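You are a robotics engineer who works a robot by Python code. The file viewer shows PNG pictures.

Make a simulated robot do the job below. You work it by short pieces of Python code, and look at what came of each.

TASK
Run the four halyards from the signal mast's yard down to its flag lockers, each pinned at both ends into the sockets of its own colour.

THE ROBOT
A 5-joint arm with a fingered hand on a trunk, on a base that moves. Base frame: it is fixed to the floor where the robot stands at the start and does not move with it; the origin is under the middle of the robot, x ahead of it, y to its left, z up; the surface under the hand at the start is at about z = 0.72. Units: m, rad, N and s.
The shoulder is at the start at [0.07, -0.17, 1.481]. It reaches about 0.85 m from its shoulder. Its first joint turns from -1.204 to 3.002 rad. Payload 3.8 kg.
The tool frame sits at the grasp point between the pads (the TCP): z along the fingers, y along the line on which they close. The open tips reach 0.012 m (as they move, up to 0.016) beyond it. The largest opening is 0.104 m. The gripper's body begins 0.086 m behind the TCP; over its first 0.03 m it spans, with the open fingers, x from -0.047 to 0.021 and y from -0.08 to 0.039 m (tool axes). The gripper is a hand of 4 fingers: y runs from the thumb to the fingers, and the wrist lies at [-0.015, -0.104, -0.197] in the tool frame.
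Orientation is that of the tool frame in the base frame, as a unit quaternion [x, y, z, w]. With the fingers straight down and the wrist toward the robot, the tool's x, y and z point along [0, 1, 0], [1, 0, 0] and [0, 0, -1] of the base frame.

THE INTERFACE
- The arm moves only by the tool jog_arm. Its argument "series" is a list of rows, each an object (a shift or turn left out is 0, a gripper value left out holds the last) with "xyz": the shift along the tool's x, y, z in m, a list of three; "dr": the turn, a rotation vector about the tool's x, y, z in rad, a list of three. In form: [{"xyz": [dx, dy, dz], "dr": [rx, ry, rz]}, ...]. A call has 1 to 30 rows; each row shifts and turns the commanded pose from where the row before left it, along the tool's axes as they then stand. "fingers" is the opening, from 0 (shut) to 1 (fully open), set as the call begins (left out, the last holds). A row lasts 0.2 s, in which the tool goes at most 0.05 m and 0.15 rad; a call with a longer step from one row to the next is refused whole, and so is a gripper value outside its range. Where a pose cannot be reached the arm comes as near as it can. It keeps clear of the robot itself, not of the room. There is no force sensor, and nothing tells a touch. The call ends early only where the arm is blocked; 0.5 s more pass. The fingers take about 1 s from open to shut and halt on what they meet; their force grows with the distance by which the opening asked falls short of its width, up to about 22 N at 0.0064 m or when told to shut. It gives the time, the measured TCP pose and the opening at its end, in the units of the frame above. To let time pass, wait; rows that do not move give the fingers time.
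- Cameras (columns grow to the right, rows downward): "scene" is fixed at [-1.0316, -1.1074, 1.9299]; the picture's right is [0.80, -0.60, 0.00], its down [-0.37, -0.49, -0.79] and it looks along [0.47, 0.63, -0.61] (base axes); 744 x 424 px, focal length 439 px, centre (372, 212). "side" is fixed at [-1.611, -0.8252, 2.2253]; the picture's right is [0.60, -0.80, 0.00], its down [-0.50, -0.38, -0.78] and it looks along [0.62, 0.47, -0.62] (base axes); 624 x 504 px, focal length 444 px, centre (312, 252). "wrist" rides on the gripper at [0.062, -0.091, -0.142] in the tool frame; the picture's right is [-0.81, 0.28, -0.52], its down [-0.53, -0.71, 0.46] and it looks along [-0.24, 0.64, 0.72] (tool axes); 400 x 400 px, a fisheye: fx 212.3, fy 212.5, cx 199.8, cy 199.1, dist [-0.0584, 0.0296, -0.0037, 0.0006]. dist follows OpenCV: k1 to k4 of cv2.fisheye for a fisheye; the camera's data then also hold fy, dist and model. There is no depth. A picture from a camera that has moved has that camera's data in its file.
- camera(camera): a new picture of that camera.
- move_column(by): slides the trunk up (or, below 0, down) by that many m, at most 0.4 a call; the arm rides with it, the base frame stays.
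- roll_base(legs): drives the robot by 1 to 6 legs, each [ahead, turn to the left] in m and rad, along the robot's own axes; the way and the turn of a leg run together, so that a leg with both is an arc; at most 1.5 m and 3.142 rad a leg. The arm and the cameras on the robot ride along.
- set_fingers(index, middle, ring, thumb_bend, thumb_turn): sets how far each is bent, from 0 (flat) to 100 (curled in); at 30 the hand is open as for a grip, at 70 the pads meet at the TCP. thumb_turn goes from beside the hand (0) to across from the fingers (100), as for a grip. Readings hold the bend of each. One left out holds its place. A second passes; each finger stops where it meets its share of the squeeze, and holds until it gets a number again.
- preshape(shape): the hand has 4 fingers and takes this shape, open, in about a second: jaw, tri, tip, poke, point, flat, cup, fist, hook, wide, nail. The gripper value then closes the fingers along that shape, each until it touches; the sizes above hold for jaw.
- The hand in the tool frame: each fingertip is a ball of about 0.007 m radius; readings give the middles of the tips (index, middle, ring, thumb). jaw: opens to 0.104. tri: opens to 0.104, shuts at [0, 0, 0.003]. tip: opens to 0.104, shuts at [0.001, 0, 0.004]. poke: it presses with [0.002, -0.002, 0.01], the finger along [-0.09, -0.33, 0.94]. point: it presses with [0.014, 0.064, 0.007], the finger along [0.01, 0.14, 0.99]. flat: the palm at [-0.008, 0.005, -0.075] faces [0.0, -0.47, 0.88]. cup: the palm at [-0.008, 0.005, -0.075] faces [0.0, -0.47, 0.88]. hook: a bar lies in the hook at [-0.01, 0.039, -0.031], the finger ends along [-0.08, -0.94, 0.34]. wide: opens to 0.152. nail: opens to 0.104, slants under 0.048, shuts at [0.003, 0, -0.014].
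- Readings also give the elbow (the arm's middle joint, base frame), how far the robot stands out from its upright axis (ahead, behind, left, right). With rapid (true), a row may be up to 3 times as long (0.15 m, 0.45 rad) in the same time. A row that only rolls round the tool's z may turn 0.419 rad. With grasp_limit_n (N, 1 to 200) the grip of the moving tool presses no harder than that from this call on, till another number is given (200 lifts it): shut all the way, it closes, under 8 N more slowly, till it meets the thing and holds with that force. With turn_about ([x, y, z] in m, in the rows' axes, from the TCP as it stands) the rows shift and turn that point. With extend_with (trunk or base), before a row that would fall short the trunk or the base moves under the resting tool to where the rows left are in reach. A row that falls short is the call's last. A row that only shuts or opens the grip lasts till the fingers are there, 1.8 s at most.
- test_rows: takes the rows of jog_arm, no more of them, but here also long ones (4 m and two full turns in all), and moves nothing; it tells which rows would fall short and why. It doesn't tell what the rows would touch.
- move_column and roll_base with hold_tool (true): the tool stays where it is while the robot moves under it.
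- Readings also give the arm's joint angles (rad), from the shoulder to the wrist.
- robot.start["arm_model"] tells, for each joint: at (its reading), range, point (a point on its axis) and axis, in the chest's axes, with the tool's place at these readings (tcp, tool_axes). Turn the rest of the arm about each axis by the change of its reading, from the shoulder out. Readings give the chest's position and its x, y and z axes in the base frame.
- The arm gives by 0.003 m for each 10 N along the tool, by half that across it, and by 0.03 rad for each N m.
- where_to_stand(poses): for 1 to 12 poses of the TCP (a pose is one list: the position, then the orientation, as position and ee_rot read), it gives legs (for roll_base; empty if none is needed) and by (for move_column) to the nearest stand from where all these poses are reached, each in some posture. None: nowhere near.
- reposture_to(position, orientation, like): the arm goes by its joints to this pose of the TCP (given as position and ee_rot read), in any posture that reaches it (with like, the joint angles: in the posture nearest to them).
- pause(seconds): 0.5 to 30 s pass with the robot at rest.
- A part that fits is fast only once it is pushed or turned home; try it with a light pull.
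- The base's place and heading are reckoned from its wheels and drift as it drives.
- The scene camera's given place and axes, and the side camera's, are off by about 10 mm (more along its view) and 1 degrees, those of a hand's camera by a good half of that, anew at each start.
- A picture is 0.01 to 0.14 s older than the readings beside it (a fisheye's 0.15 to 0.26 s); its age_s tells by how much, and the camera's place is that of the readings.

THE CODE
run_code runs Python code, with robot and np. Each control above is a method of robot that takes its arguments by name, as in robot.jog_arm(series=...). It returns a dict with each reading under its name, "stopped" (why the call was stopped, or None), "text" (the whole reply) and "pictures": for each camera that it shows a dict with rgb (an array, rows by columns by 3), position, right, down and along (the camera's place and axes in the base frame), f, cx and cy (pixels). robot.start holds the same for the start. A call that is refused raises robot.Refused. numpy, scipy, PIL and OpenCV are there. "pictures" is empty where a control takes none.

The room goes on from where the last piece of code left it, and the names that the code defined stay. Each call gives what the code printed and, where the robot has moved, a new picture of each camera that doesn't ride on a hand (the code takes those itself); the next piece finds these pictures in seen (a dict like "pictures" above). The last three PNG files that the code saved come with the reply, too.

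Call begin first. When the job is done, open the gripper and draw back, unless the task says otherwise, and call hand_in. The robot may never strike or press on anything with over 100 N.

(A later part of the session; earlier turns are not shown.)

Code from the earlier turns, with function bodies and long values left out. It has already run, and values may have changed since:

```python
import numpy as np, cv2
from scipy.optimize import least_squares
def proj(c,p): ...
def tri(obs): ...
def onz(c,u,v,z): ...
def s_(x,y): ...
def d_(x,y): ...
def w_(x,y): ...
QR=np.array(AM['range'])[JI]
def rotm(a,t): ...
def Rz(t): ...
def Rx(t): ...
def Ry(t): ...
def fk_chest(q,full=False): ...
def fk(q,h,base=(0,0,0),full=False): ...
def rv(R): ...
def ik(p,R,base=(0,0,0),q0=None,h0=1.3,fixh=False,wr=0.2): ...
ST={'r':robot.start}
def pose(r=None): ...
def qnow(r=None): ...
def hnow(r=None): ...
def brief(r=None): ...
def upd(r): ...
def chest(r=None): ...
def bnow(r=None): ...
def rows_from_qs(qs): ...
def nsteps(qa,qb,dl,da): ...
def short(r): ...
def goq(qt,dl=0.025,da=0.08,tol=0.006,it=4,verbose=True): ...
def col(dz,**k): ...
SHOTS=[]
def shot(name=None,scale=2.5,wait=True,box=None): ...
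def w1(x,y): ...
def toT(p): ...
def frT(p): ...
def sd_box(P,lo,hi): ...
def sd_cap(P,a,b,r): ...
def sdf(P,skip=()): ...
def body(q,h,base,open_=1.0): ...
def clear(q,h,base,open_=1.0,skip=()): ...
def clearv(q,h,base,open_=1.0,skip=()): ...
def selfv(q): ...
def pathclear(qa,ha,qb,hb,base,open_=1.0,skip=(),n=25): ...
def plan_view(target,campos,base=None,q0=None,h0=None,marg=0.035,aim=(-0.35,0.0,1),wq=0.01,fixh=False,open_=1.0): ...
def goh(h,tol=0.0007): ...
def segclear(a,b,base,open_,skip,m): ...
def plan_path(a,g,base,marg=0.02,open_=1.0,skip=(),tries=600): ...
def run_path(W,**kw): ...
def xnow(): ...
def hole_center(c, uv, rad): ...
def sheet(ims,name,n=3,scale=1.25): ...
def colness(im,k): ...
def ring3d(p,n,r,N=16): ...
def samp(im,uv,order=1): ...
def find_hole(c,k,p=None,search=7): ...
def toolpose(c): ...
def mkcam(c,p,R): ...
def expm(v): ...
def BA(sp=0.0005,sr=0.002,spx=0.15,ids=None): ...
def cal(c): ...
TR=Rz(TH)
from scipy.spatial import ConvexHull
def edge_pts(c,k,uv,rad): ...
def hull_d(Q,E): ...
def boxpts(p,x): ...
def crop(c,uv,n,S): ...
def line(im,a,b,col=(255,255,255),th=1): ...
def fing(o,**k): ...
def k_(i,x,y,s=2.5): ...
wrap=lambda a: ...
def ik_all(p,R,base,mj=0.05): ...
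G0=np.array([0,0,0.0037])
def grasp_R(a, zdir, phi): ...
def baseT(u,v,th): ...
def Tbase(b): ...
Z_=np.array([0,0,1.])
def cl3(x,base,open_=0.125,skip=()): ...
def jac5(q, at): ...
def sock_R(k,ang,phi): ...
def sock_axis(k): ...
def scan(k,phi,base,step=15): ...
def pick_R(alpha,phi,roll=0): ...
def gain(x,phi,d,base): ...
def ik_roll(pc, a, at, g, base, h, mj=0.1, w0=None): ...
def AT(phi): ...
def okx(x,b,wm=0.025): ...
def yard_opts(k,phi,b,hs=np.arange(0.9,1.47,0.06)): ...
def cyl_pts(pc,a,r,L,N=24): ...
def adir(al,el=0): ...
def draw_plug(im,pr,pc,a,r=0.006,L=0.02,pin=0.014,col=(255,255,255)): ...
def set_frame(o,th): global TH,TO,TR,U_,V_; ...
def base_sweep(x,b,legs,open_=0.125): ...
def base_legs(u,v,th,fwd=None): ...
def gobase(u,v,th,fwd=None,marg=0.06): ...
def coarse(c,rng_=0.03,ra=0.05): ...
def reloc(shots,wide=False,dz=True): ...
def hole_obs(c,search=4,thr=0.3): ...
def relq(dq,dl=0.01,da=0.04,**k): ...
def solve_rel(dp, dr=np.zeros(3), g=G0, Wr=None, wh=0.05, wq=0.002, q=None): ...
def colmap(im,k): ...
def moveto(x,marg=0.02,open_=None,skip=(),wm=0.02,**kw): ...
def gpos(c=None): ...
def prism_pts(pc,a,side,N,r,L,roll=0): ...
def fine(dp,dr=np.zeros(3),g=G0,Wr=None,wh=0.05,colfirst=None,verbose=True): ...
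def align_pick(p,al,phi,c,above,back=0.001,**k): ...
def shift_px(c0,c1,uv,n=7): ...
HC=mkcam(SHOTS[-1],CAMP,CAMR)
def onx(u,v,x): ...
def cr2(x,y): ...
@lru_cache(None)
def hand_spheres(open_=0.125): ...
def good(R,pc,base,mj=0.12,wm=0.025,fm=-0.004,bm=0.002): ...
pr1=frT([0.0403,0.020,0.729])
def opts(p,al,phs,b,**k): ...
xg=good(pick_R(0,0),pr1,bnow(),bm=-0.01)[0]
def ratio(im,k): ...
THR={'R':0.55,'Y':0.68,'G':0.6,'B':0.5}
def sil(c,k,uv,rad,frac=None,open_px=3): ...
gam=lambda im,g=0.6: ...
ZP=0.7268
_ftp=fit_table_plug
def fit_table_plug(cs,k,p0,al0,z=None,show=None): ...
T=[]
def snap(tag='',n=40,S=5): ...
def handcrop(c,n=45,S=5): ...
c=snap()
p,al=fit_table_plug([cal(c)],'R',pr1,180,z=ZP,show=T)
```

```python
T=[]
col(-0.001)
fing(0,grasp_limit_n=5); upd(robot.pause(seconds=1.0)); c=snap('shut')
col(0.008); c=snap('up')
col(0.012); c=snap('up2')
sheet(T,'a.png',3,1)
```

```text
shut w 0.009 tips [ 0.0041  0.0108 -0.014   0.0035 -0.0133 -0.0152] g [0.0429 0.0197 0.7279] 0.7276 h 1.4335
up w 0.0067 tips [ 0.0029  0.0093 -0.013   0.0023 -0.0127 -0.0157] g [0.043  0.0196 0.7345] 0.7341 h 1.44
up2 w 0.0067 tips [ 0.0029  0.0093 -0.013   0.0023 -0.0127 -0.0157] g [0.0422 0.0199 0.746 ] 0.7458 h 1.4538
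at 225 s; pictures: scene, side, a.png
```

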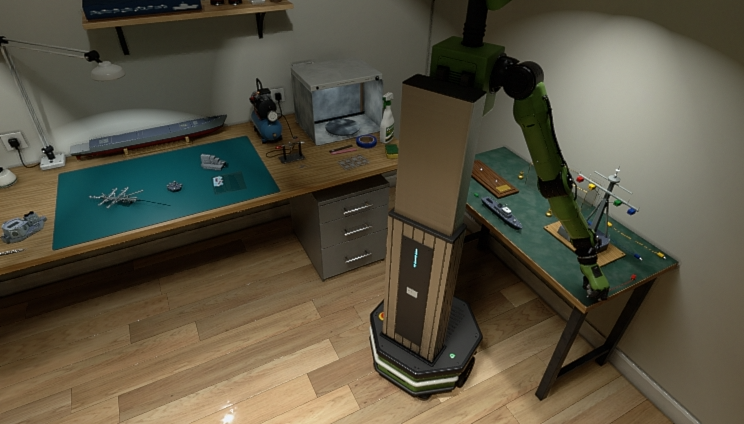

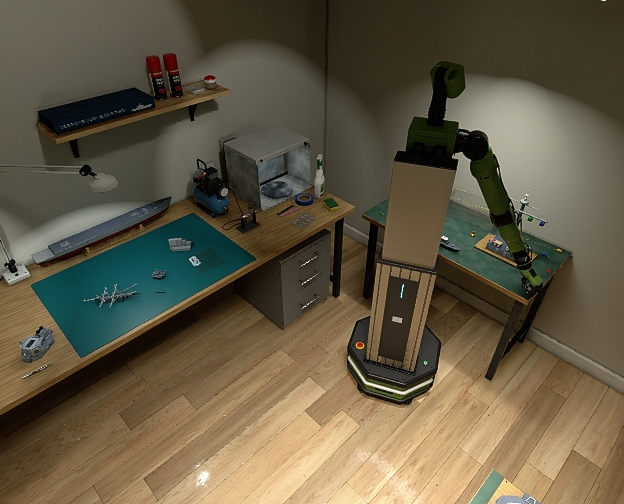

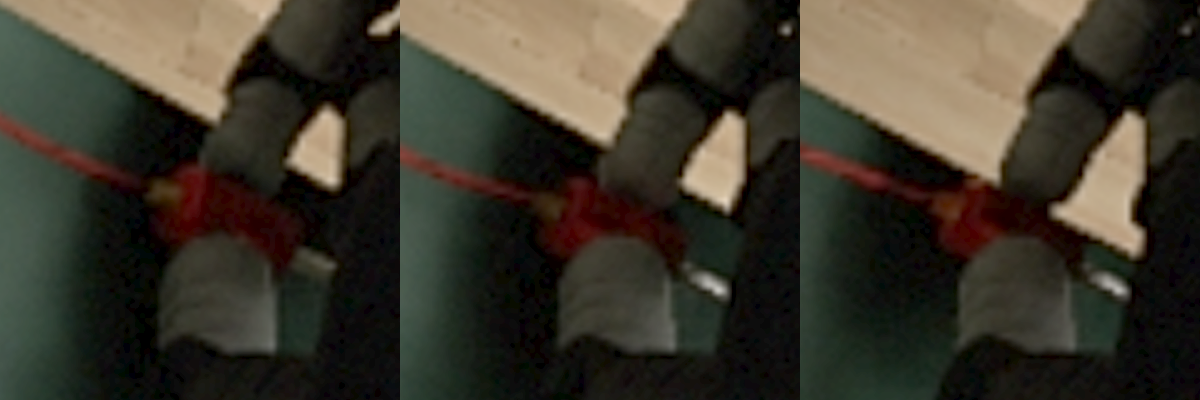

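```python
def track(pts,Rs=None,q0=None,h=None,marg=0.025,wr=0.03,open_=0.1,step=0.012,skip=()):
    # joint path at fixed trunk height that takes G0 through pts; attitude is only a wish
    q=qnow() if q0 is None else np.array(q0); h=hnow() if h is None else h; b=bnow(); p,R=fk(q,h,b); P0=p+R@G0; R0=R; qs=[q]; err=0
    for j,pt in enumerate(pts):
        R1=R0 if Rs is None or Rs[j] is None else Rs[j]; w=rv(R1@R0.T)
        n=int(max(np.linalg.norm(pt-P0)/step,np.linalg.norm(w)/0.05))+1
        for t in np.arange(1,n+1)/n:
            Pt=P0+(pt-P0)*t; Rt=expm(w*t)@R0; qp=q
            def f(x):
                p,R=fk(x,h,b); v=clearv(x,h,b,open_,skip)
                return np.r_[p+R@G0-Pt,wr*rv(R@Rt.T),0.04*(x-qp),np.minimum(v[-15:]-marg-0.01,0),np.minimum(selfv(x)-0.04,0),0.3*min(x[2]-0.35,0)]
            q=least_squares(f,np.clip(q,QR[:,0]+0.051,QR[:,1]-0.051),bounds=(QR[:,0]+0.05,QR[:,1]-0.05),max_nfev=15,x_scale=0.05).x; qs.append(q)
        P0=pt;R0=R1
    p,R=fk(q,h,b); qs=np.array(qs); cs=np.array([cl3(np.r_[x,h],b,open_,skip) for x in qs]).min(0)
    print('track n',len(qs),'end',toT(p+R@G0),'attitude off',np.degrees(np.linalg.norm(rv(R@R0.T))).round(),'q',q.round(2),'clear',cs.round(3),'maxstep',np.abs(np.diff(qs,axis=0)).max().round(3))
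    return qs,cs
def run_qs(qs,dl=0.02,da=0.07):
    Q=[qs[0]]
    for a,b in zip(qs[:-1],qs[1:]):
        pa,Ra=fk_chest(a);pb,Rb=fk_chest(b); n=int(max(np.linalg.norm(pa-pb)/dl,np.linalg.norm(rv(Ra.T@Rb))/da,np.abs(a-b).max()/0.1))+1
        Q+=list(np.linspace(a,b,n+1)[1:])
    Q=np.array(Q); i=0; fails=0
    while i<len(Q)-1:
        j=min(i+14,len(Q)-1); seg=Q[i:j+1].copy()
        if i>0: seg[0]=qnow()
        if np.abs(seg[0]-Q[i]).max()>0.03: goq(Q[i]); seg[0]=qnow()
        r=upd(robot.jog_arm(series=rows_from_qs(seg)))
        if r['stopped']: print('STOPPED',r['stopped']); return False
        if short(r):
            print('  short',short(r)[0][1][:90]); fails+=1
            if fails>5: return False
            i=i+int(np.argmin(np.abs(Q[i:j+1]-qnow()).max(1)))
        else: i=j
    return True
def carry(pts,Rs=None,fm=0.008,**k):
    qs,cs=track([frT(p) for p in pts],Rs,**k)
    if min(cs[:2])<fm or cs[2]<0.018 or cs[3]<0.02: print('NOT CLEAR'); return False
    return run_qs(qs)
def gnow(): return toT(gpos()[0])
print([x.round(2) for x in good(pick_R(90,0),frT([0.10,0.11,0.729]),bnow())],[x.round(2) for x in good(pick_R(90,0),frT([0.10,0.33,0.729]),bnow())])
for ph in (10,15,20): print(ph,{al:[x.round(2).tolist() for x in good(pick_R(al,np.radians(ph)),frT([0.10,0.31,0.729]),bnow(),bm=-0.005)] for al in (45,70,90,110,135,160)})
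qs,cs=track([frT([0.08,0.04,0.85]),frT([0.14,0.04,0.95]),frT([0.14,0.04,1.03]),frT([0.10,0.33,1.03])],[None,None,pick_R(45,0),pick_R(90,0)])
```

```text
[array([-0.73,  0.85,  1.35, -0.15,  1.2 ,  1.32])] [array([-0.62,  0.69,  2.18, -1.06,  1.02,  1.2 ])]
10 {45: [], 70: [], 90: [[-0.83, 1.02, 2.18, -0.78, 1.5, 1.18]], 110: [[-0.93, 1.25, 2.09, -0.45, 1.45, 1.18]], 135: [[-1.01, 1.49, 1.97, -0.07, 1.33, 1.17]], 160: []}
15 {45: [], 70: [], 90: [[-0.83, 0.98, 2.09, -0.63, 1.5, 1.2]], 110: [[-0.94, 1.25, 2.03, -0.32, 1.51, 1.18]], 135: [[-1.01, 1.51, 1.92, 0.05, 1.4, 1.17]], 160: []}
20 {45: [], 70: [], 90: [[-0.83, 0.96, 2.02, -0.48, 1.53, 1.21]], 110: [[-0.94, 1.25, 1.97, -0.19, 1.56, 1.19]], 135: [[-1.02, 1.53, 1.87, 0.16, 1.47, 1.16]], 160: []}
track n 64 end [0.0991 0.3268 1.0344] attitude off 17.0 q [-1.06  1.66  2.23 -0.67  2.11] clear [0.02  0.035 0.078 0.172] maxstep 0.093
at 225 s; pictures: none, as the robot has not moved
```

```python
T=[]
carry([[0.08,0.045,0.85],[0.14,0.05,0.95]]); c=snap(); shot('a.png',2,wait=False)
carry([[0.13,0.06,1.03]],[pick_R(45,0)]); c=snap(); shot('b.png',2,wait=False)
sheet(T,'c.png',2,1)
```

```text
track n 21 end [0.1402 0.0502 0.9492] attitude off 17.0 q [-0.4   0.82  1.53 -1.6   2.25] clear [0.02  0.035 0.079 0.172] maxstep 0.095
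 w 0.0066 tips [ 0.0029  0.0093 -0.013   0.0023 -0.0127 -0.0157] g [0.1392 0.0517 0.9494] 0.9504 h 1.4538
track n 19 end [0.1305 0.0608 1.0284] attitude off 24.0 q [-0.93  1.27  1.95 -1.48  2.21] clear [0.121 0.132 0.081 0.243] maxstep 0.035
 w 0.0068 tips [ 0.003   0.0087 -0.0147  0.0023 -0.0127 -0.0157] g [0.1308 0.0609 1.0278] 1.0271 h 1.4538
at 237 s; pictures: scene, side, a.png, b.png, c.png
```

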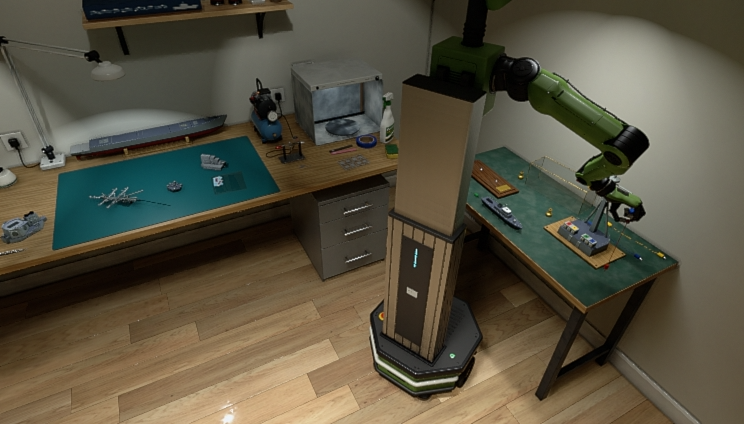

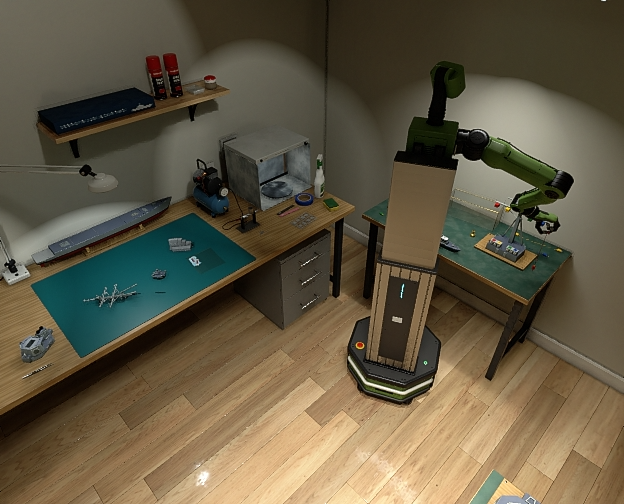

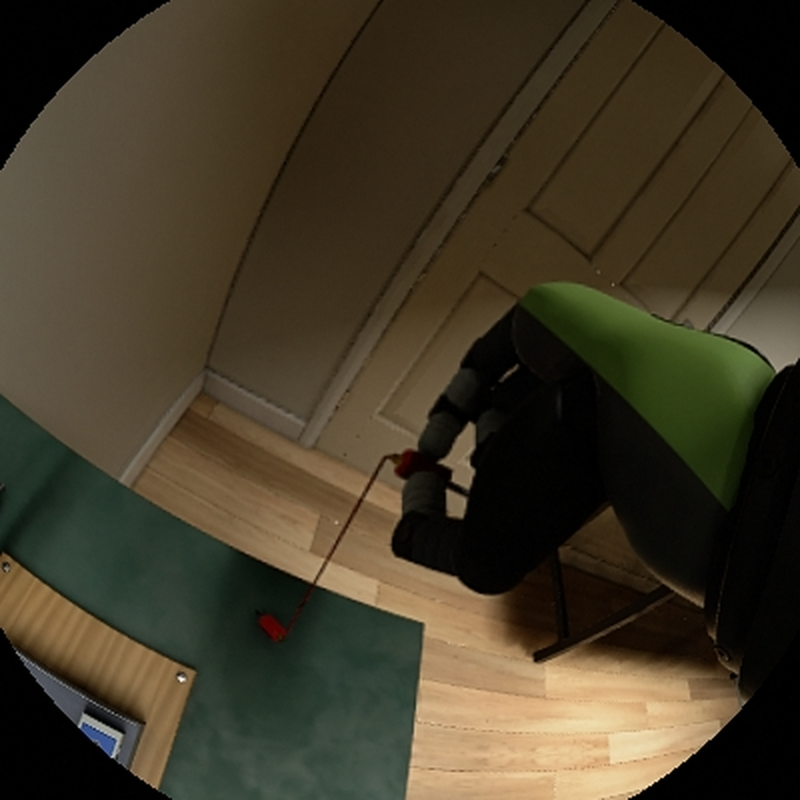

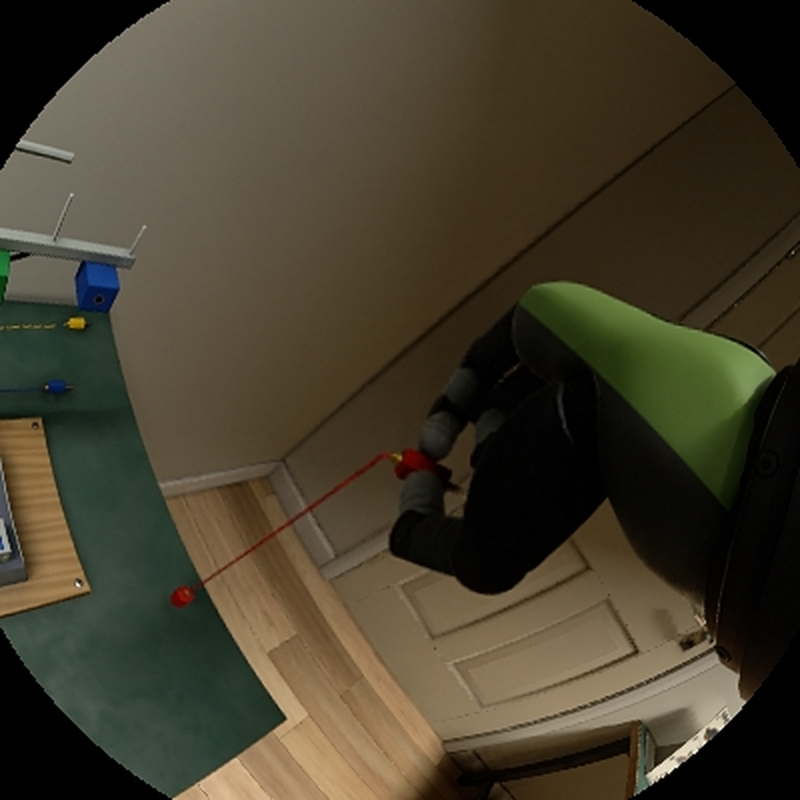

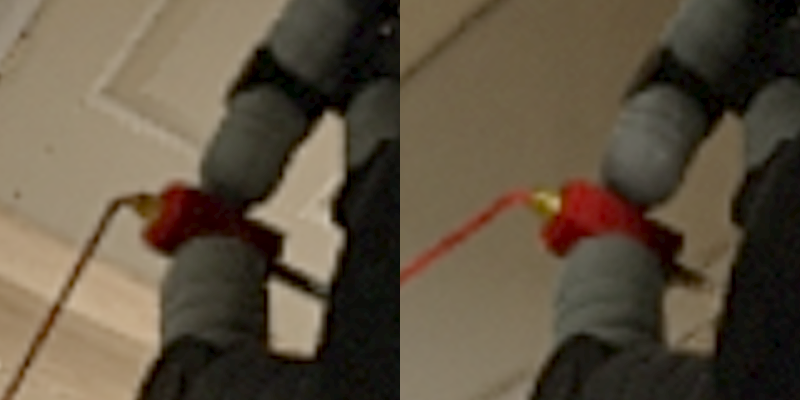

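```python
T=[]
xg=good(pick_R(90,0),frT([0.10,0.105,0.729]),bnow())[0]; print(xg)
carry([[0.105,0.335,1.03]],[pick_R(90,0)]); upd(robot.pause(seconds=2)); shot('a.png',2)
col(-0.04)
carry([[0.105,0.30,0.972]],[pick_R(90,0)]); col(-0.015)
carry([[0.105,0.24,0.94]],[pick_R(90,0)]); col(-0.03); shot('b.png',2); print(gnow(),hnow())
```

```text
[-0.7304  0.8559  1.3383 -0.1375  1.2078  1.3228]
track n 25 end [0.1044 0.333  1.032 ] attitude off 14.0 q [-0.86  1.17  2.26 -0.78  1.66] clear [0.119 0.132 0.157 0.172] maxstep 0.053
track n 6 end [0.1049 0.2995 0.9724] attitude off 7.0 q [-0.87  1.16  2.21 -0.83  1.58] clear [0.119 0.129 0.234 0.171] maxstep 0.02
track n 7 end [0.1052 0.2404 0.9396] attitude off 5.0 q [-0.93  1.23  2.13 -0.91  1.6 ] clear [0.117 0.123 0.226 0.182] maxstep 0.019
[0.1069 0.2405 0.9092] 1.3673
at 254 s; pictures: scene, side, a.png, b.png
```

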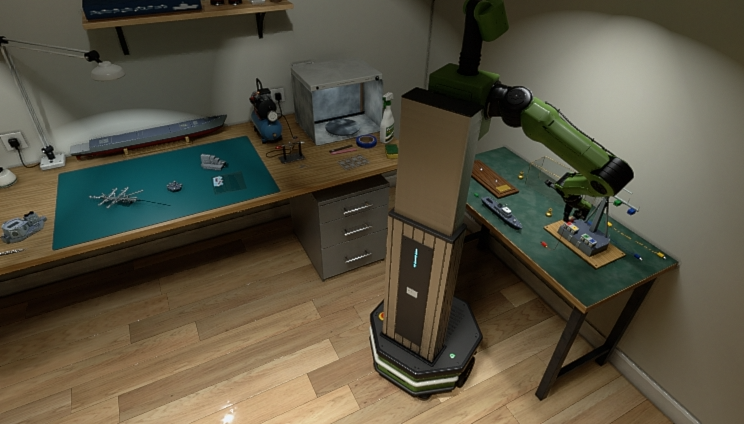

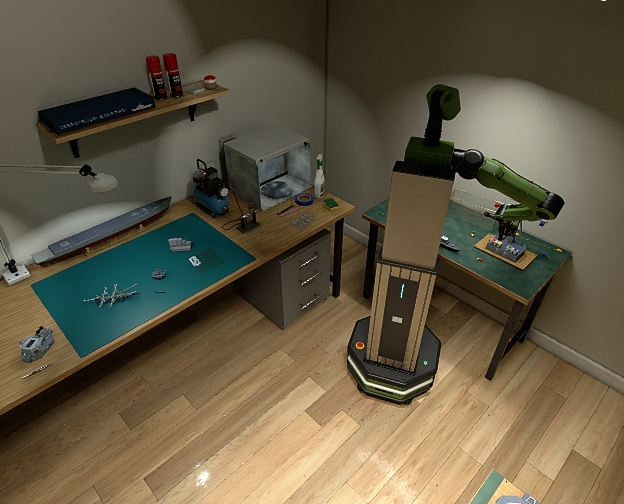

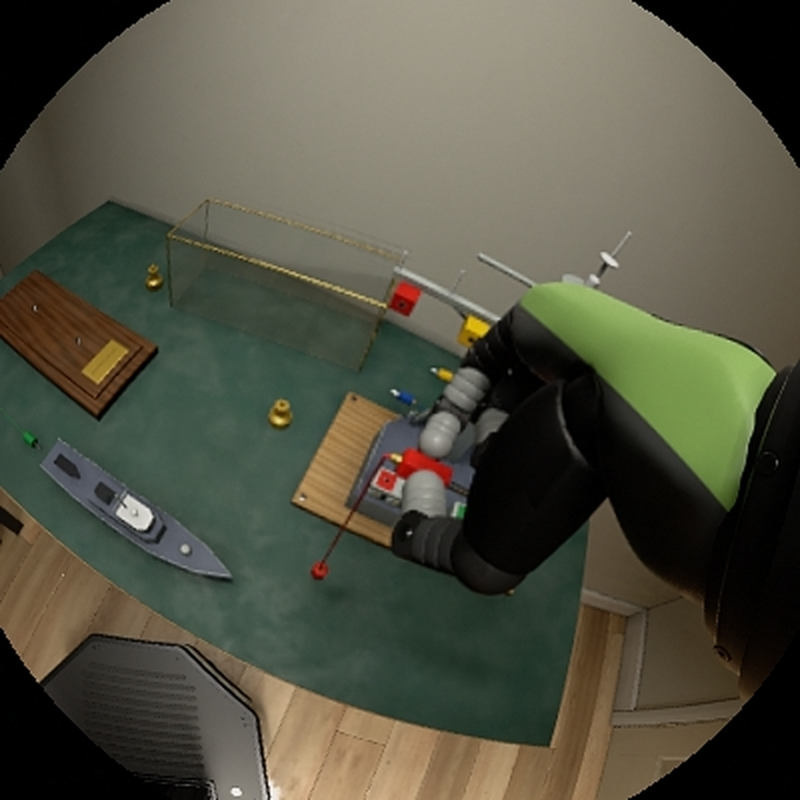

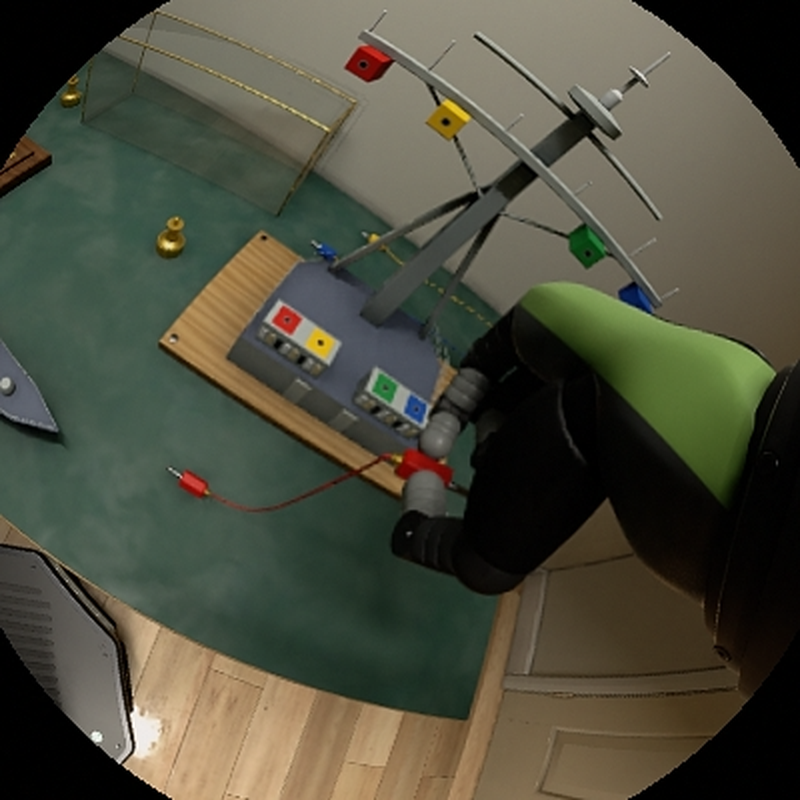

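```python
carry([[0.105,0.17,0.875],[0.103,0.125,0.81],[0.10,0.105,0.774]],[pick_R(90,0)]*3)
c=shot(); gp,R=gpos(c); print(gnow(),TR.T@R)
fine(frT([0.10,0.105,0.745])-gp,rv(pick_R(90,0)@R.T))
T=[]
col(0.733-gnow()[2]); c=snap('5N')
fing(0,grasp_limit_n=12); upd(robot.pause(seconds=1)); c=snap('12N')
fing(0,grasp_limit_n=22); upd(robot.pause(seconds=1)); c=snap('22N')
upd(robot.pause(seconds=10)); c=snap('22N later')
sheet(T,'a.png',2,1.3)
```

```text
track n 19 end [0.0996 0.1052 0.775 ] attitude off 7.0 q [-0.72  0.85  1.41 -0.32  1.26] clear [0.047 0.062 0.155 0.204] maxstep 0.058
[0.099  0.1057 0.7765] [[ 0.1084  0.9935 -0.0354]
 [ 0.9931 -0.1098 -0.0416]
 [-0.0452 -0.0306 -0.9985]]
  fine dq [ 0.0423 -0.0433 -0.1272  0.2036 -0.1129 -0.0182] left [-0.0574  0.0222  0.0455] [-0.4 -0.7 -0.2]
5N w 0.0065 tips [ 0.003   0.0087 -0.0147  0.0023 -0.0127 -0.0157] g [0.1014 0.1052 0.7334] 0.7328 h 1.3351
12N w 0.0056 tips [ 0.003   0.0087 -0.0147  0.0028 -0.0136 -0.0138] g [0.1014 0.1051 0.7333] 0.7328 h 1.3351
22N w 0.0057 tips [ 0.003   0.0087 -0.0147  0.0028 -0.0136 -0.0138] g [0.1014 0.1052 0.7334] 0.7329 h 1.3351
22N later w 0.0051 tips [ 0.0038  0.009  -0.0133  0.0028 -0.0136 -0.0138] g [0.1014 0.105  0.7334] 0.7329 h 1.3351
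at 279 s; pictures: scene, side, a.png
```

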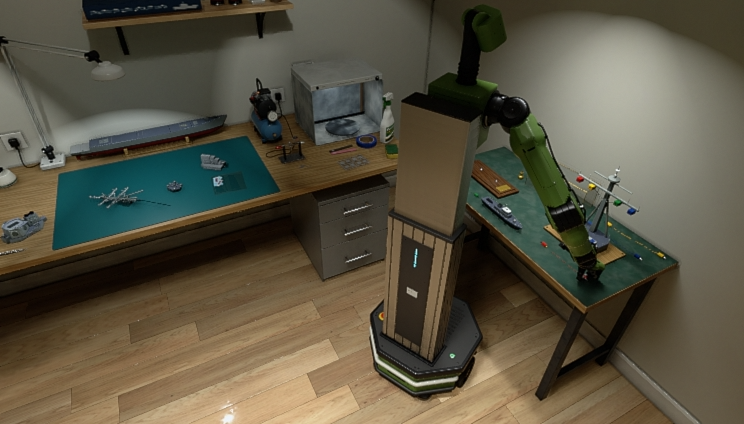

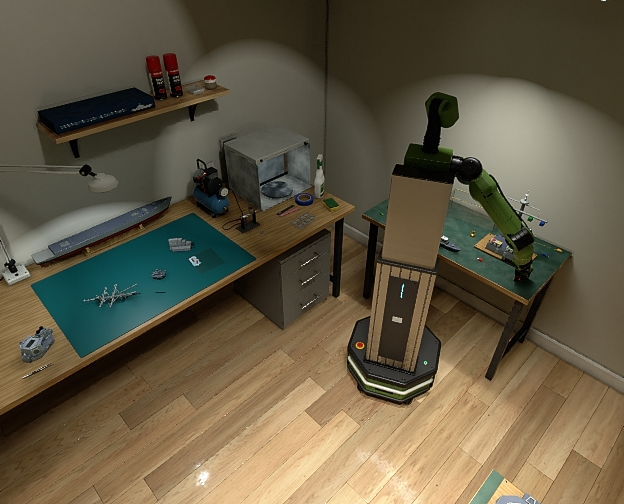

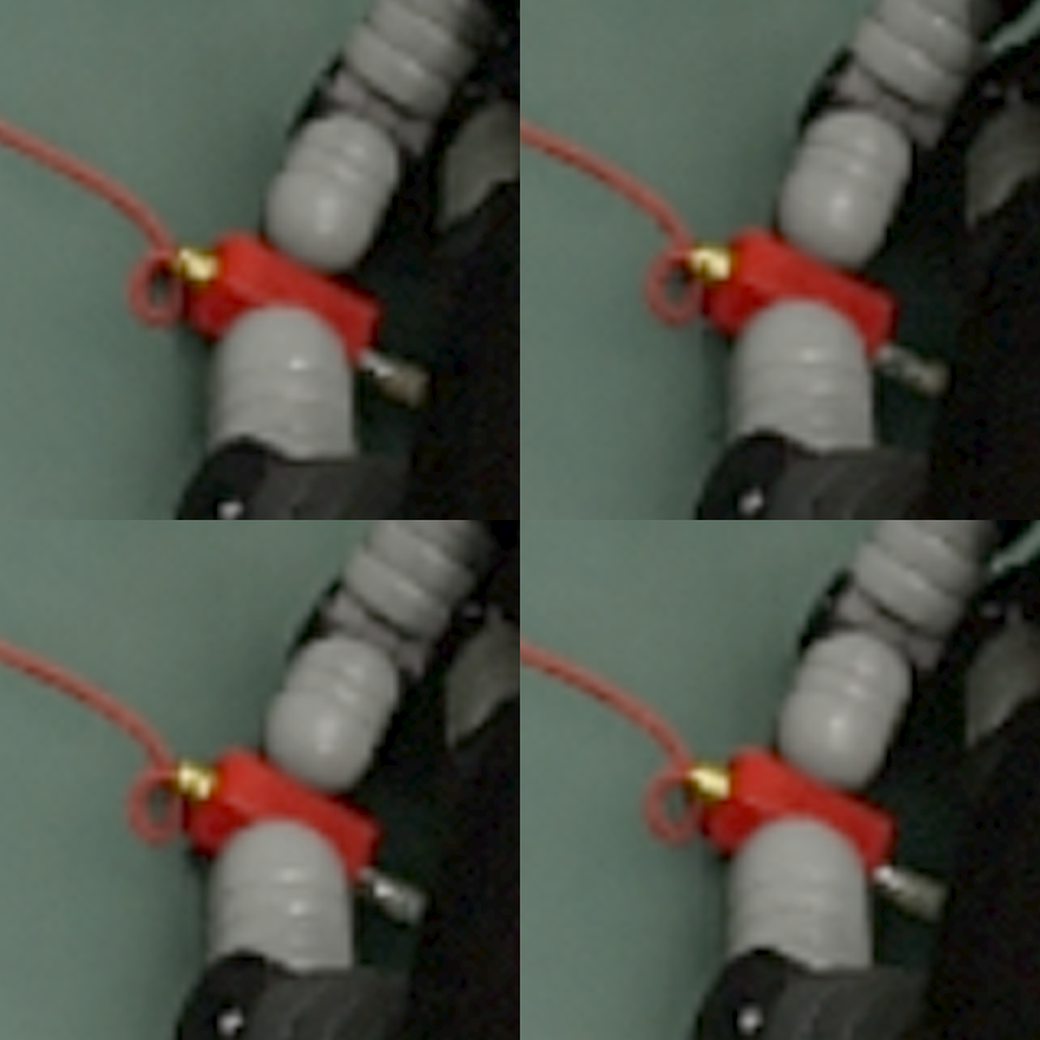

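```python
col(-0.003); fing(0.24,grasp_limit_n=5); col(0.04); c=shot('a.png',2)
T=[]
p,al=fit_table_plug([cal(c)],'R',frT([0.10,0.32,ZP]),90,z=ZP,show=T)
PHI=np.radians(15)
xs=good(pick_R(al,PHI),p+[0,0,0.002],bnow(),bm=-0.005); print(xs,[cl3(x,bnow(),0.24) for x in xs])
if xs and moveto(xs[0]+[0,0,0,0,0,0.016],marg=0.015):
    c=shot(); p,al=fit_table_plug([cal(c)],'R',p,al,z=ZP,show=T); print(toT(gpos(c)[0]))
sheet(T,'b.png',2,1)
```

```text
plug [0.1004 0.3117 0.7269] alpha 89.0 res 0.43
[array([-0.8182,  0.9727,  2.0976, -0.6487,  1.5112,  1.1979])] [(np.float64(0.0016390211531085502), np.float64(0.012181270894796268), np.float64(0.0777986390613791), np.float64(0.17983768291712435))]
plug [0.0998 0.3124 0.7269] alpha 91.2 res 0.39
[0.1013 0.3138 0.7476]
at 289 s; pictures: scene, side, a.png, b.png
```

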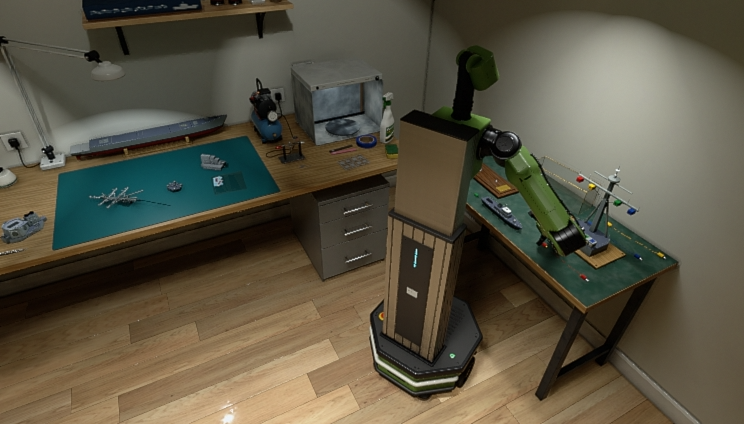

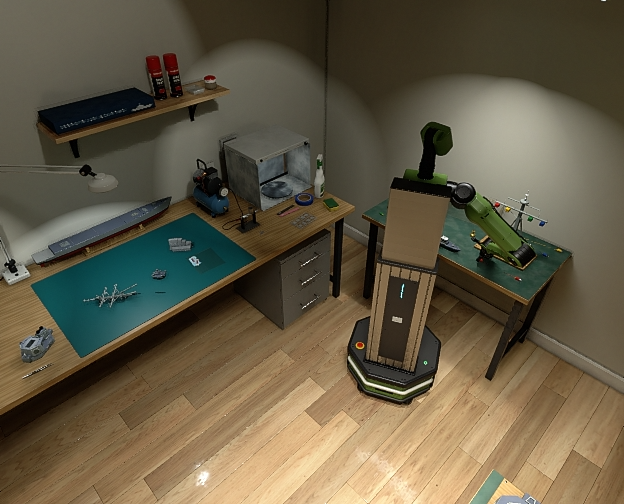

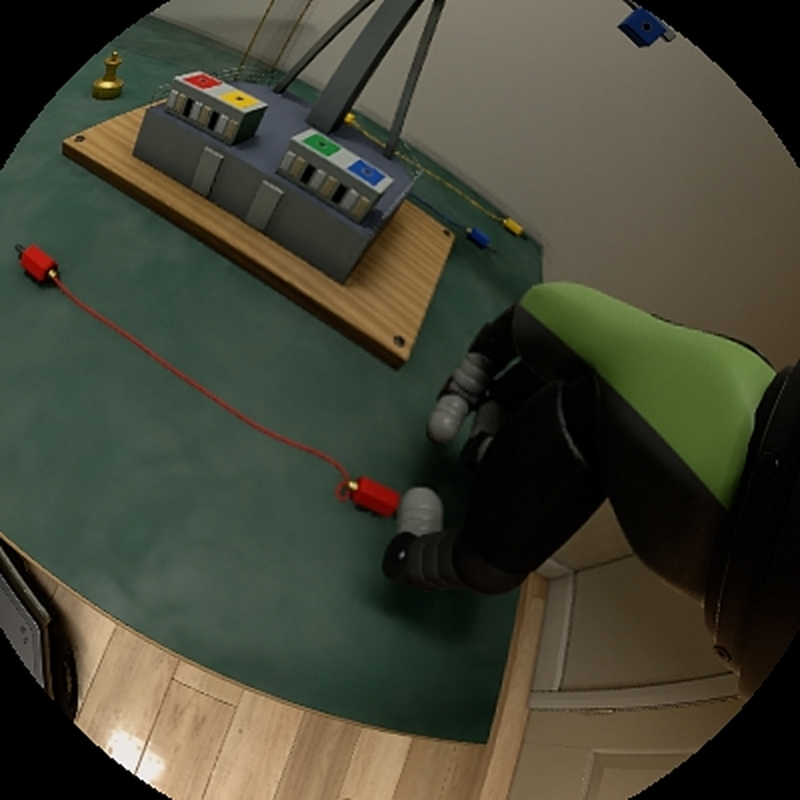

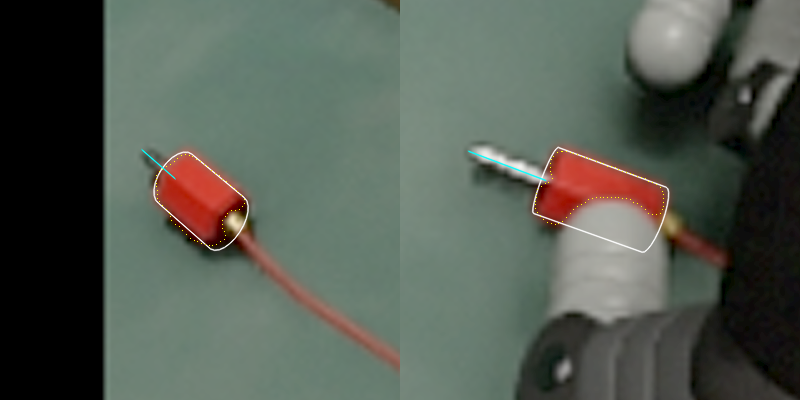

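```python
T=[]
align_pick(p,al,PHI,c,0.738,back=0.001)
c=shot(); p,al=fit_table_plug([cal(c)],'R',p,al,z=ZP,show=T); print(toT(gpos(c)[0]))
z=(gpos(c)[0][2]+gpos()[0][2])/2
col(0.7295-z); c=snap('near')
col(-0.003); c=snap('touch')
fing(0,grasp_limit_n=5); upd(robot.pause(seconds=1.0)); c=snap('shut')
col(0.008); c=snap('up')
col(0.012); c=snap('up2')
sheet(T,'a.png',3,1)
```

```text
fine dq [-0.0212  0.0337 -0.0132  0.0512  0.0067 -0.0092] left [-0.0357 -0.0244  0.023 ] [ 0.  -0.3 -0.1]
plug [0.0994 0.3109 0.7269] alpha 97.9 res 0.45
[0.1    0.3097 0.7364]
near w 0.0249 tips [ 0.0021  0.0199 -0.014   0.0027 -0.0211 -0.0143] g [0.1004 0.3114 0.7313] 0.7303 h 1.2014
touch w 0.025 tips [ 0.0021  0.0199 -0.014   0.0025 -0.0198 -0.0149] g [0.1002 0.3115 0.7278] 0.7282 h 1.1936
shut w 0.0075 tips [ 0.0047  0.01   -0.0132  0.0033 -0.013  -0.0161] g [0.1003 0.3115 0.728 ] 0.7284 h 1.1936
up w 0.0057 tips [ 0.0029  0.0086 -0.0136  0.003  -0.0132 -0.015 ] g [0.1017 0.3103 0.7365] 0.7362 h 1.1989
up2 w 0.0057 tips [ 0.0029  0.0086 -0.0136  0.003  -0.0132 -0.015 ] g [0.0997 0.3121 0.7477] 0.7471 h 1.2125
at 299 s; pictures: scene, side, a.png
```

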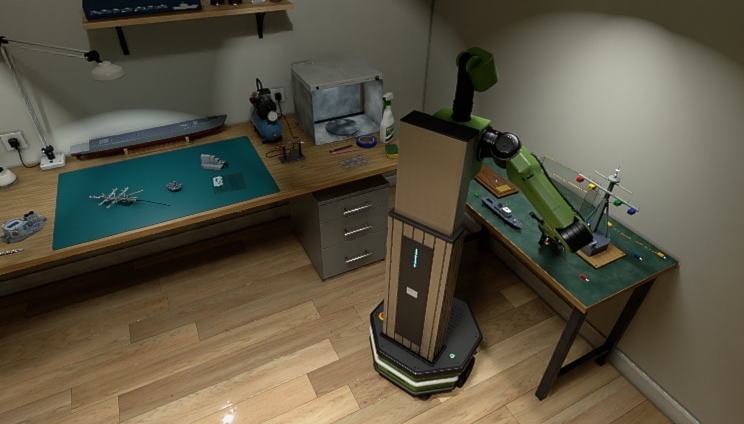

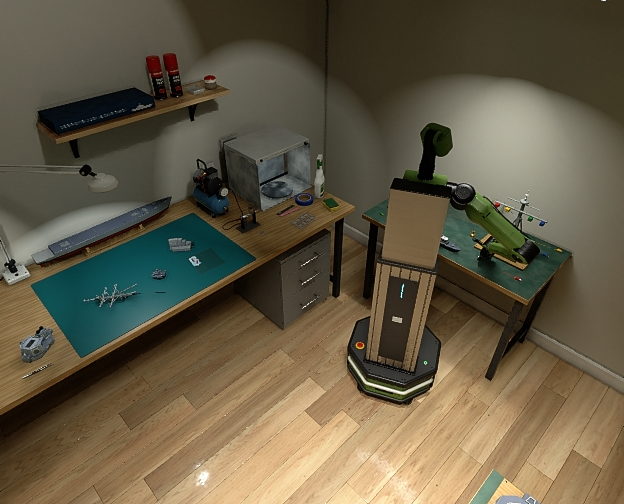

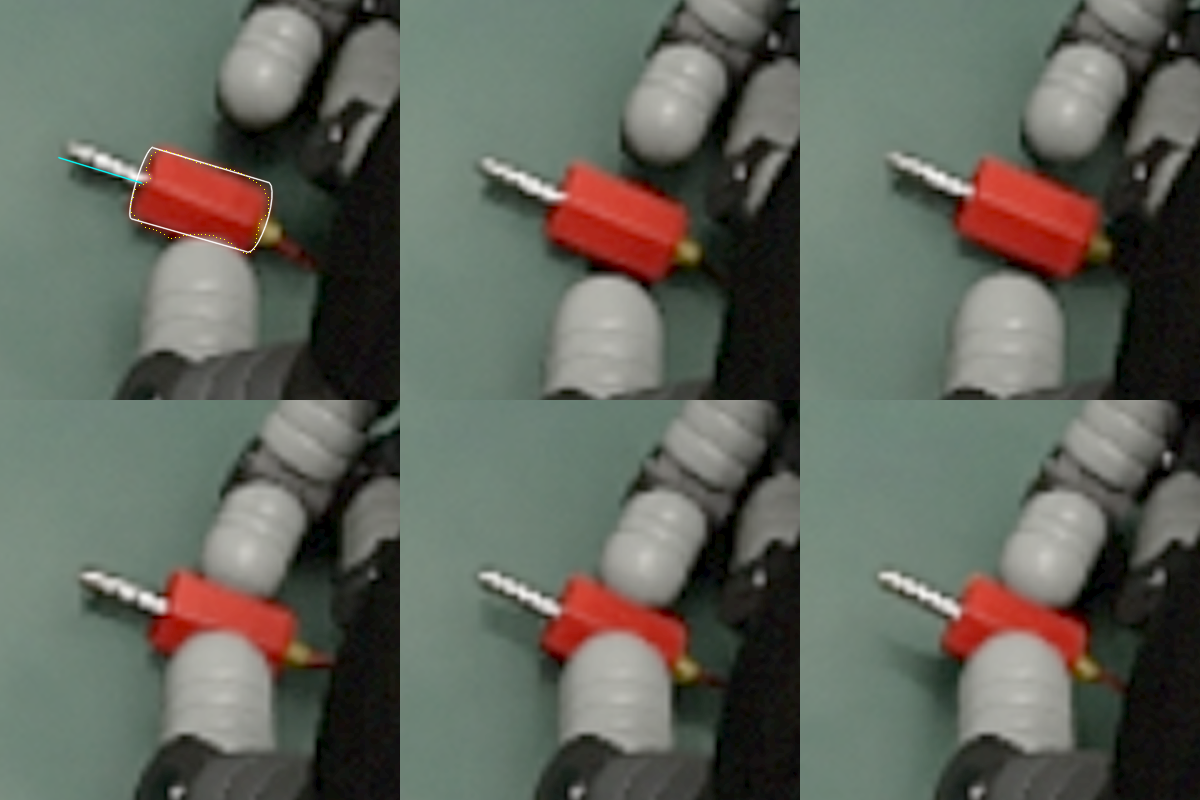

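```python
print(len(SHOTS))
iN=len(SHOTS)-5
ims=[]
for i in (iN,len(SHOTS)-1):
    ims.append(handcrop(SHOTS[i],32,11)[0])
sheet(ims,'a.png',2,1)
i=len(SHOTS)-8; cc=cal(SHOTS[i])
ims=[crop(cc,proj(cc,frT([0.10,0.312,ZP])),22,14)[0],crop(cc,proj(cc,frT([0.10,0.105,ZP])),22,14)[0]]
sheet(ims,'b.png',2,1)
```

```text
74
at 299 s; pictures: a.png, b.png
```

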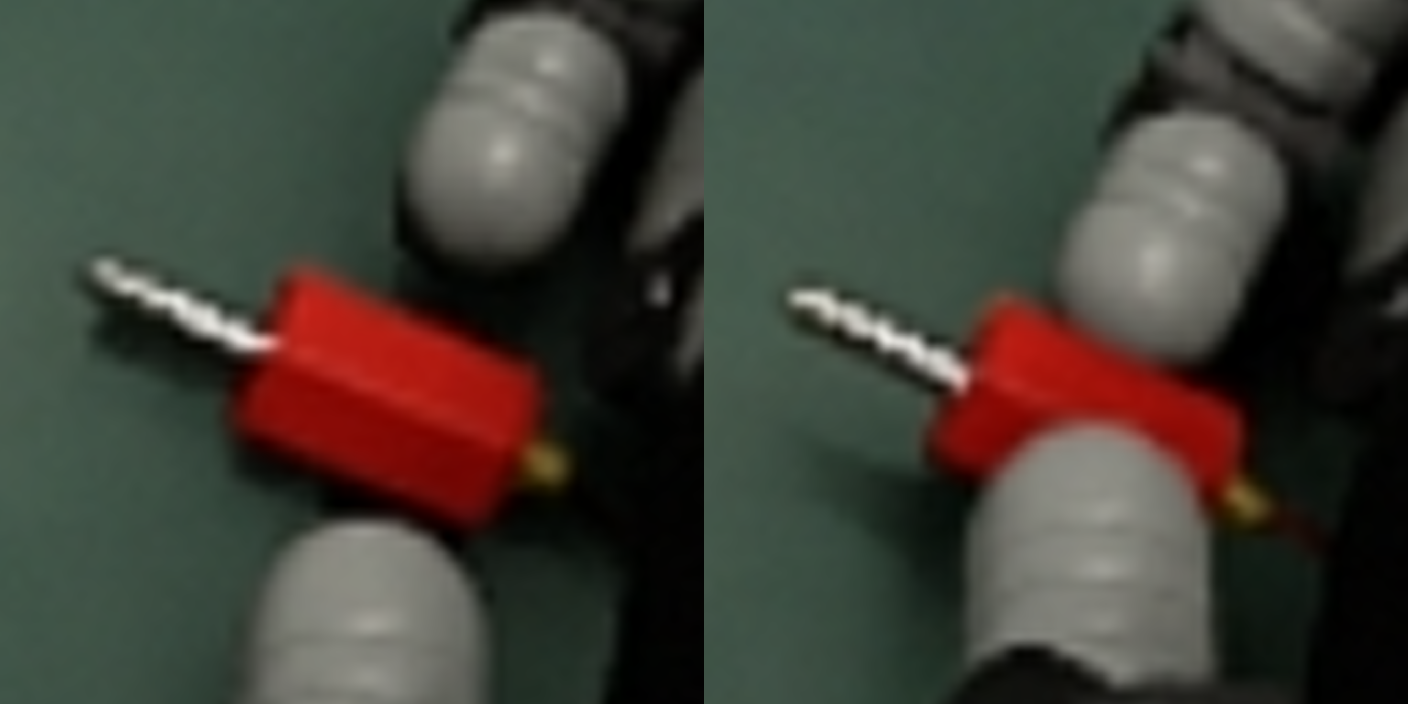

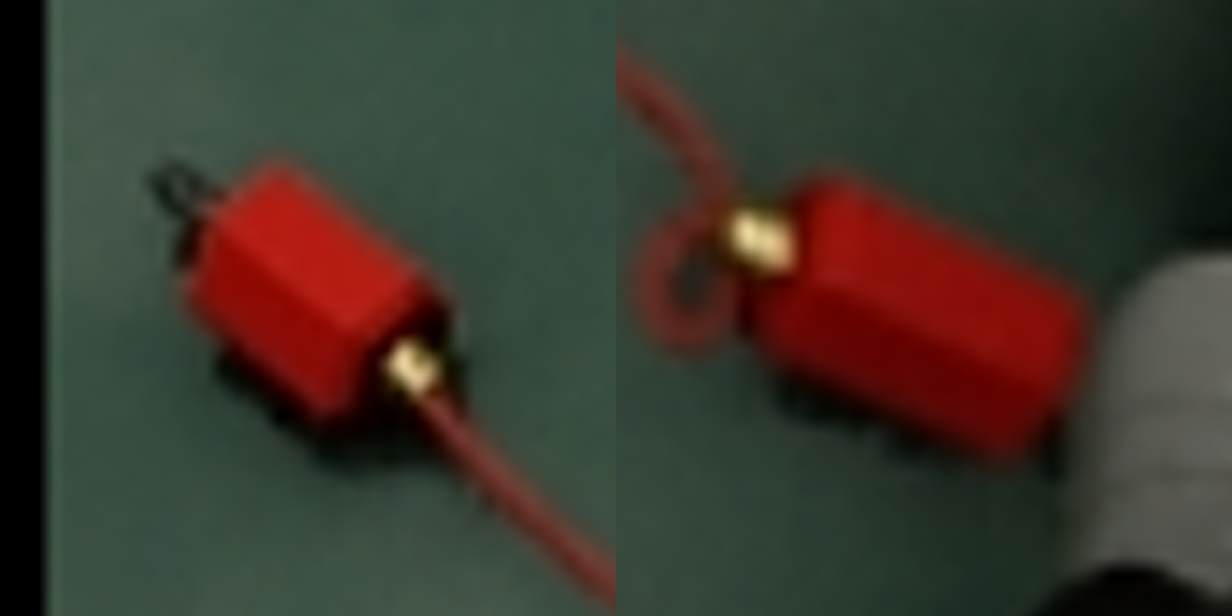

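```python
from scipy.special import ndtr
def plug_frame(a,up,roll):
    e1=up-a*(up@a);e1/=np.linalg.norm(e1);e2=np.cross(a,e1); return np.cos(roll)*e1+np.sin(roll)*e2,-np.sin(roll)*e1+np.cos(roll)*e2
def poly_cov(Q,X,sg):
    n=len(Q);cen=Q.mean(0);d=np.full(len(X),1e9)
    for i in range(n):
        e=Q[(i+1)%n]-Q[i];L=np.linalg.norm(e)
        if L<1e-6: continue
        nn=np.array([-e[1],e[0]])/L
        if (cen-Q[i])@nn<0: nn=-nn
        d=np.minimum(d,(X-Q[i])@nn)
    return ndtr(d/sg)
def seg_d(X,a,b):
    e=b-a;t=np.clip((X-a)@e/(e@e+1e-12),0,1); return np.linalg.norm(X-a-t[:,None]*e,axis=1)
SHP=dict(R=0.006,L=0.020,pr=0.0015,pl=0.014)
def plug_layers(c,pc,a,up,roll,X,shp=None,sg=0.62):
    s=shp or SHP; e1,e2=plug_frame(a,up,roll); t=(np.arange(6)-0.5)*np.pi/3
    ring=s['R']*(np.cos(t)[:,None]*e1+np.sin(t)[:,None]*e2); Fv=pc+a*s['L']/2+ring; Bv=pc-a*s['L']/2+ring
    Fq,Bq=proj(c,Fv),proj(c,Bv); A=np.vstack([Fq,Bq]); hull=A[ConvexHull(A).vertices]; body=poly_cov(hull,X,sg); cov=[]
    view=c['position']-pc; big=lambda Q:Q
    for i in range(6):
        n=np.cos(i*np.pi/3)*e1+np.sin(i*np.pi/3)*e2; j=(i+1)%6
        vis=n@(view-n*s['R']*0.866)/np.linalg.norm(view)
        cov.append(poly_cov(np.array([Fq[i],Fq[j],Bq[j],Bq[i]]),X,sg)*np.clip(vis/0.15,0,1))
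    cov.append(poly_cov(Fq,X,sg)*np.clip(a@(view-a*s['L']/2)/np.linalg.norm(view)/0.12,0,1))
    cov.append(poly_cov(Bq,X,sg)*np.clip(-a@(view+a*s['L']/2)/np.linalg.norm(view)/0.12,0,1))
    cov=np.array(cov)+1e-9; cov=cov/cov.sum(0)*body
    sc=np.linalg.norm(proj(c,pc+np.cross(a,view)/np.linalg.norm(np.cross(a,view))*0.001)-proj(c,pc))*1000
    pq=proj(c,np.array([pc+a*s['L']/2,pc+a*(s['L']/2+s['pl']-s['pr']),pc-a*s['L']/2,pc-a*(s['L']/2+0.005)]))
    dpin=seg_d(X,pq[0],pq[1]); pin=ndtr((s['pr']*sc-dpin)/sg); dtail=seg_d(X,pq[2],pq[3])
    return cov,body,pin,dpin/sc,dtail/sc,pq,hull
def gray_mask(c,X):
    im=cv2.GaussianBlur(c['rgb'].astype(np.float32),(0,0),0.6); return im
class PlugView:
    def __init__(s,c,pc,a,up,occl=(),band=3.0):
        s.c=c; uv=proj(c,pc); g=np.arange(-45,46); X=np.stack(np.meshgrid(g,g),-1).reshape(-1,2)+np.round(uv); X=X[((X>=0)&(X<400)).all(1)]
        cov,body,pin,dpin,dtail,pq,hull=plug_layers(c,pc,a,up,0,X)
        h=ConvexHull(hull); d=(X@h.equations[:,:2].T+h.equations[:,2]).max(1)
        keep=(d<band)&(dpin>0.0027)|(d<-1.5)&(dpin>0.0005); keep&=dtail>0.0032
        for p0,p1,r in occl: keep&=seg_d(X,np.array(p0),np.array(p1))>r
        s.X=X[keep]; s.Y=c['rgb'][s.X[:,1].astype(int),s.X[:,0].astype(int)].astype(float); s.k=None
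    def res(s,pc,a,up,roll,shp=None):
        cov,body,pin,dpin,dtail,pq,hull=plug_layers(s.c,pc,a,up,roll,s.X,shp)
        ax=pq[1]-pq[3];ax/=np.linalg.norm(ax); D=s.X-(pq[0]+pq[2])/2; t=D@ax/15; w=D@[-ax[1],ax[0]]/10; bg=1-body; up_=ndtr(w*3)
        A=np.c_[cov.T,bg*up_,bg*(1-up_),bg*up_*t,bg*(1-up_)*t,body*t]
        co=np.linalg.solve(A.T@A+1e-3*np.eye(A.shape[1]),A.T@s.Y); s.fit=A@co
        return (s.fit-s.Y).ravel()/8
def finger_occl(cc,c):
    p,R=toolpose(c) if cc is not HC else (np.zeros(3),np.eye(3)); ti,tt=c['tips'][0],c['tips'][3]; o=[]
    for a_,b_,r in ((ti,ti+[0.001,0.014,-0.008],0.0083),(tt,tt+[0,-0.02,-0.002],0.0092)):
        A=p+R@a_; o.append((proj(cc,A),proj(cc,p+R@b_),r*215/np.linalg.norm(A-cc['position'])))
    return o
def draw_hex(im,pr,pc,a,up,roll,shp=None):
    s=shp or SHP; e1,e2=plug_frame(a,up,roll); t=(np.arange(6)-0.5)*np.pi/3; ring=s['R']*(np.cos(t)[:,None]*e1+np.sin(t)[:,None]*e2)
    F=pr(pc+a*s['L']/2+ring);B=pr(pc-a*s['L']/2+ring)
    for i in range(6): line(im,F[i],B[i],(255,255,255));line(im,F[i],F[i-1],(255,255,255));line(im,B[i],B[i-1],(255,255,255))
    t=pr(np.array([pc+a*s['L']/2,pc+a*(s['L']/2+s['pl'])])); line(im,t[0],t[1],(0,255,255)); cv2.circle(im,tuple(t[1].astype(int)),3,(0,255,255))
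idx=[len(SHOTS)-8,len(SHOTS)-7,len(SHOTS)-6,len(SHOTS)-5,len(SHOTS)-4]
x=np.r_[frT([0.0998,0.3115,ZP]),np.radians(91),0,0,0.006,0.02]
for it in range(2):
    PV=[PlugView(cal(SHOTS[i]),x[:3],adir(x[3],x[4]),Z_,finger_occl(cal(SHOTS[i]),SHOTS[i])) for i in idx]
    def f(x): 
        D=x[8:].reshape(-1,3)
        return np.r_[np.concatenate([v.res(x[:3]+D[j],adir(x[3],x[4]),Z_,x[5],dict(SHP,R=x[6],L=x[7])) for j,v in enumerate(PV)]),D.ravel()/0.0001]
    s=least_squares(f,np.r_[x[:8],np.zeros(15)],x_scale=[.001]*3+[.05]*3+[.001]*17,loss='soft_l1',diff_step=None,max_nfev=25); x=s.x
    print(toT(x[:3]),np.degrees(x[3:6]),x[6:8],x[8:]*1000,np.sqrt(np.mean(s.fun**2))*8)
T=[]
for j,v in enumerate(PV):
    im,pr=crop(v.c,proj(v.c,x[:3]+0.004*adir(x[3])),32,7); draw_hex(im,pr,x[:3]+x[8+3*j:11+3*j],adir(x[3],x[4]),Z_,x[5],dict(SHP,R=x[6],L=x[7])); T.append(im)
sheet(T,'a.png',3,1)
```

```text
[0.1011 0.3122 0.7256] [ 90.8472   1.1314 -10.1546] [0.0066 0.0191] [ 0.7906 -0.0079  0.066   0.0013  0.2834 -0.0185 -1.2219 -1.0346 -0.0426  0.4637  0.3264  0.027  -0.589  -0.1457 -0.0244] 8.756584588006739
[0.1013 0.3123 0.7255] [ 91.0296   1.512  -10.7434] [0.0066 0.019 ] [ 0.7245 -0.0089  0.057   0.0025  0.3333 -0.0169 -1.2636 -1.173  -0.0616  0.3931  0.3427  0.0501 -0.6239 -0.1498 -0.0261] 10.001868917796697
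at 299 s; pictures: a.png
```

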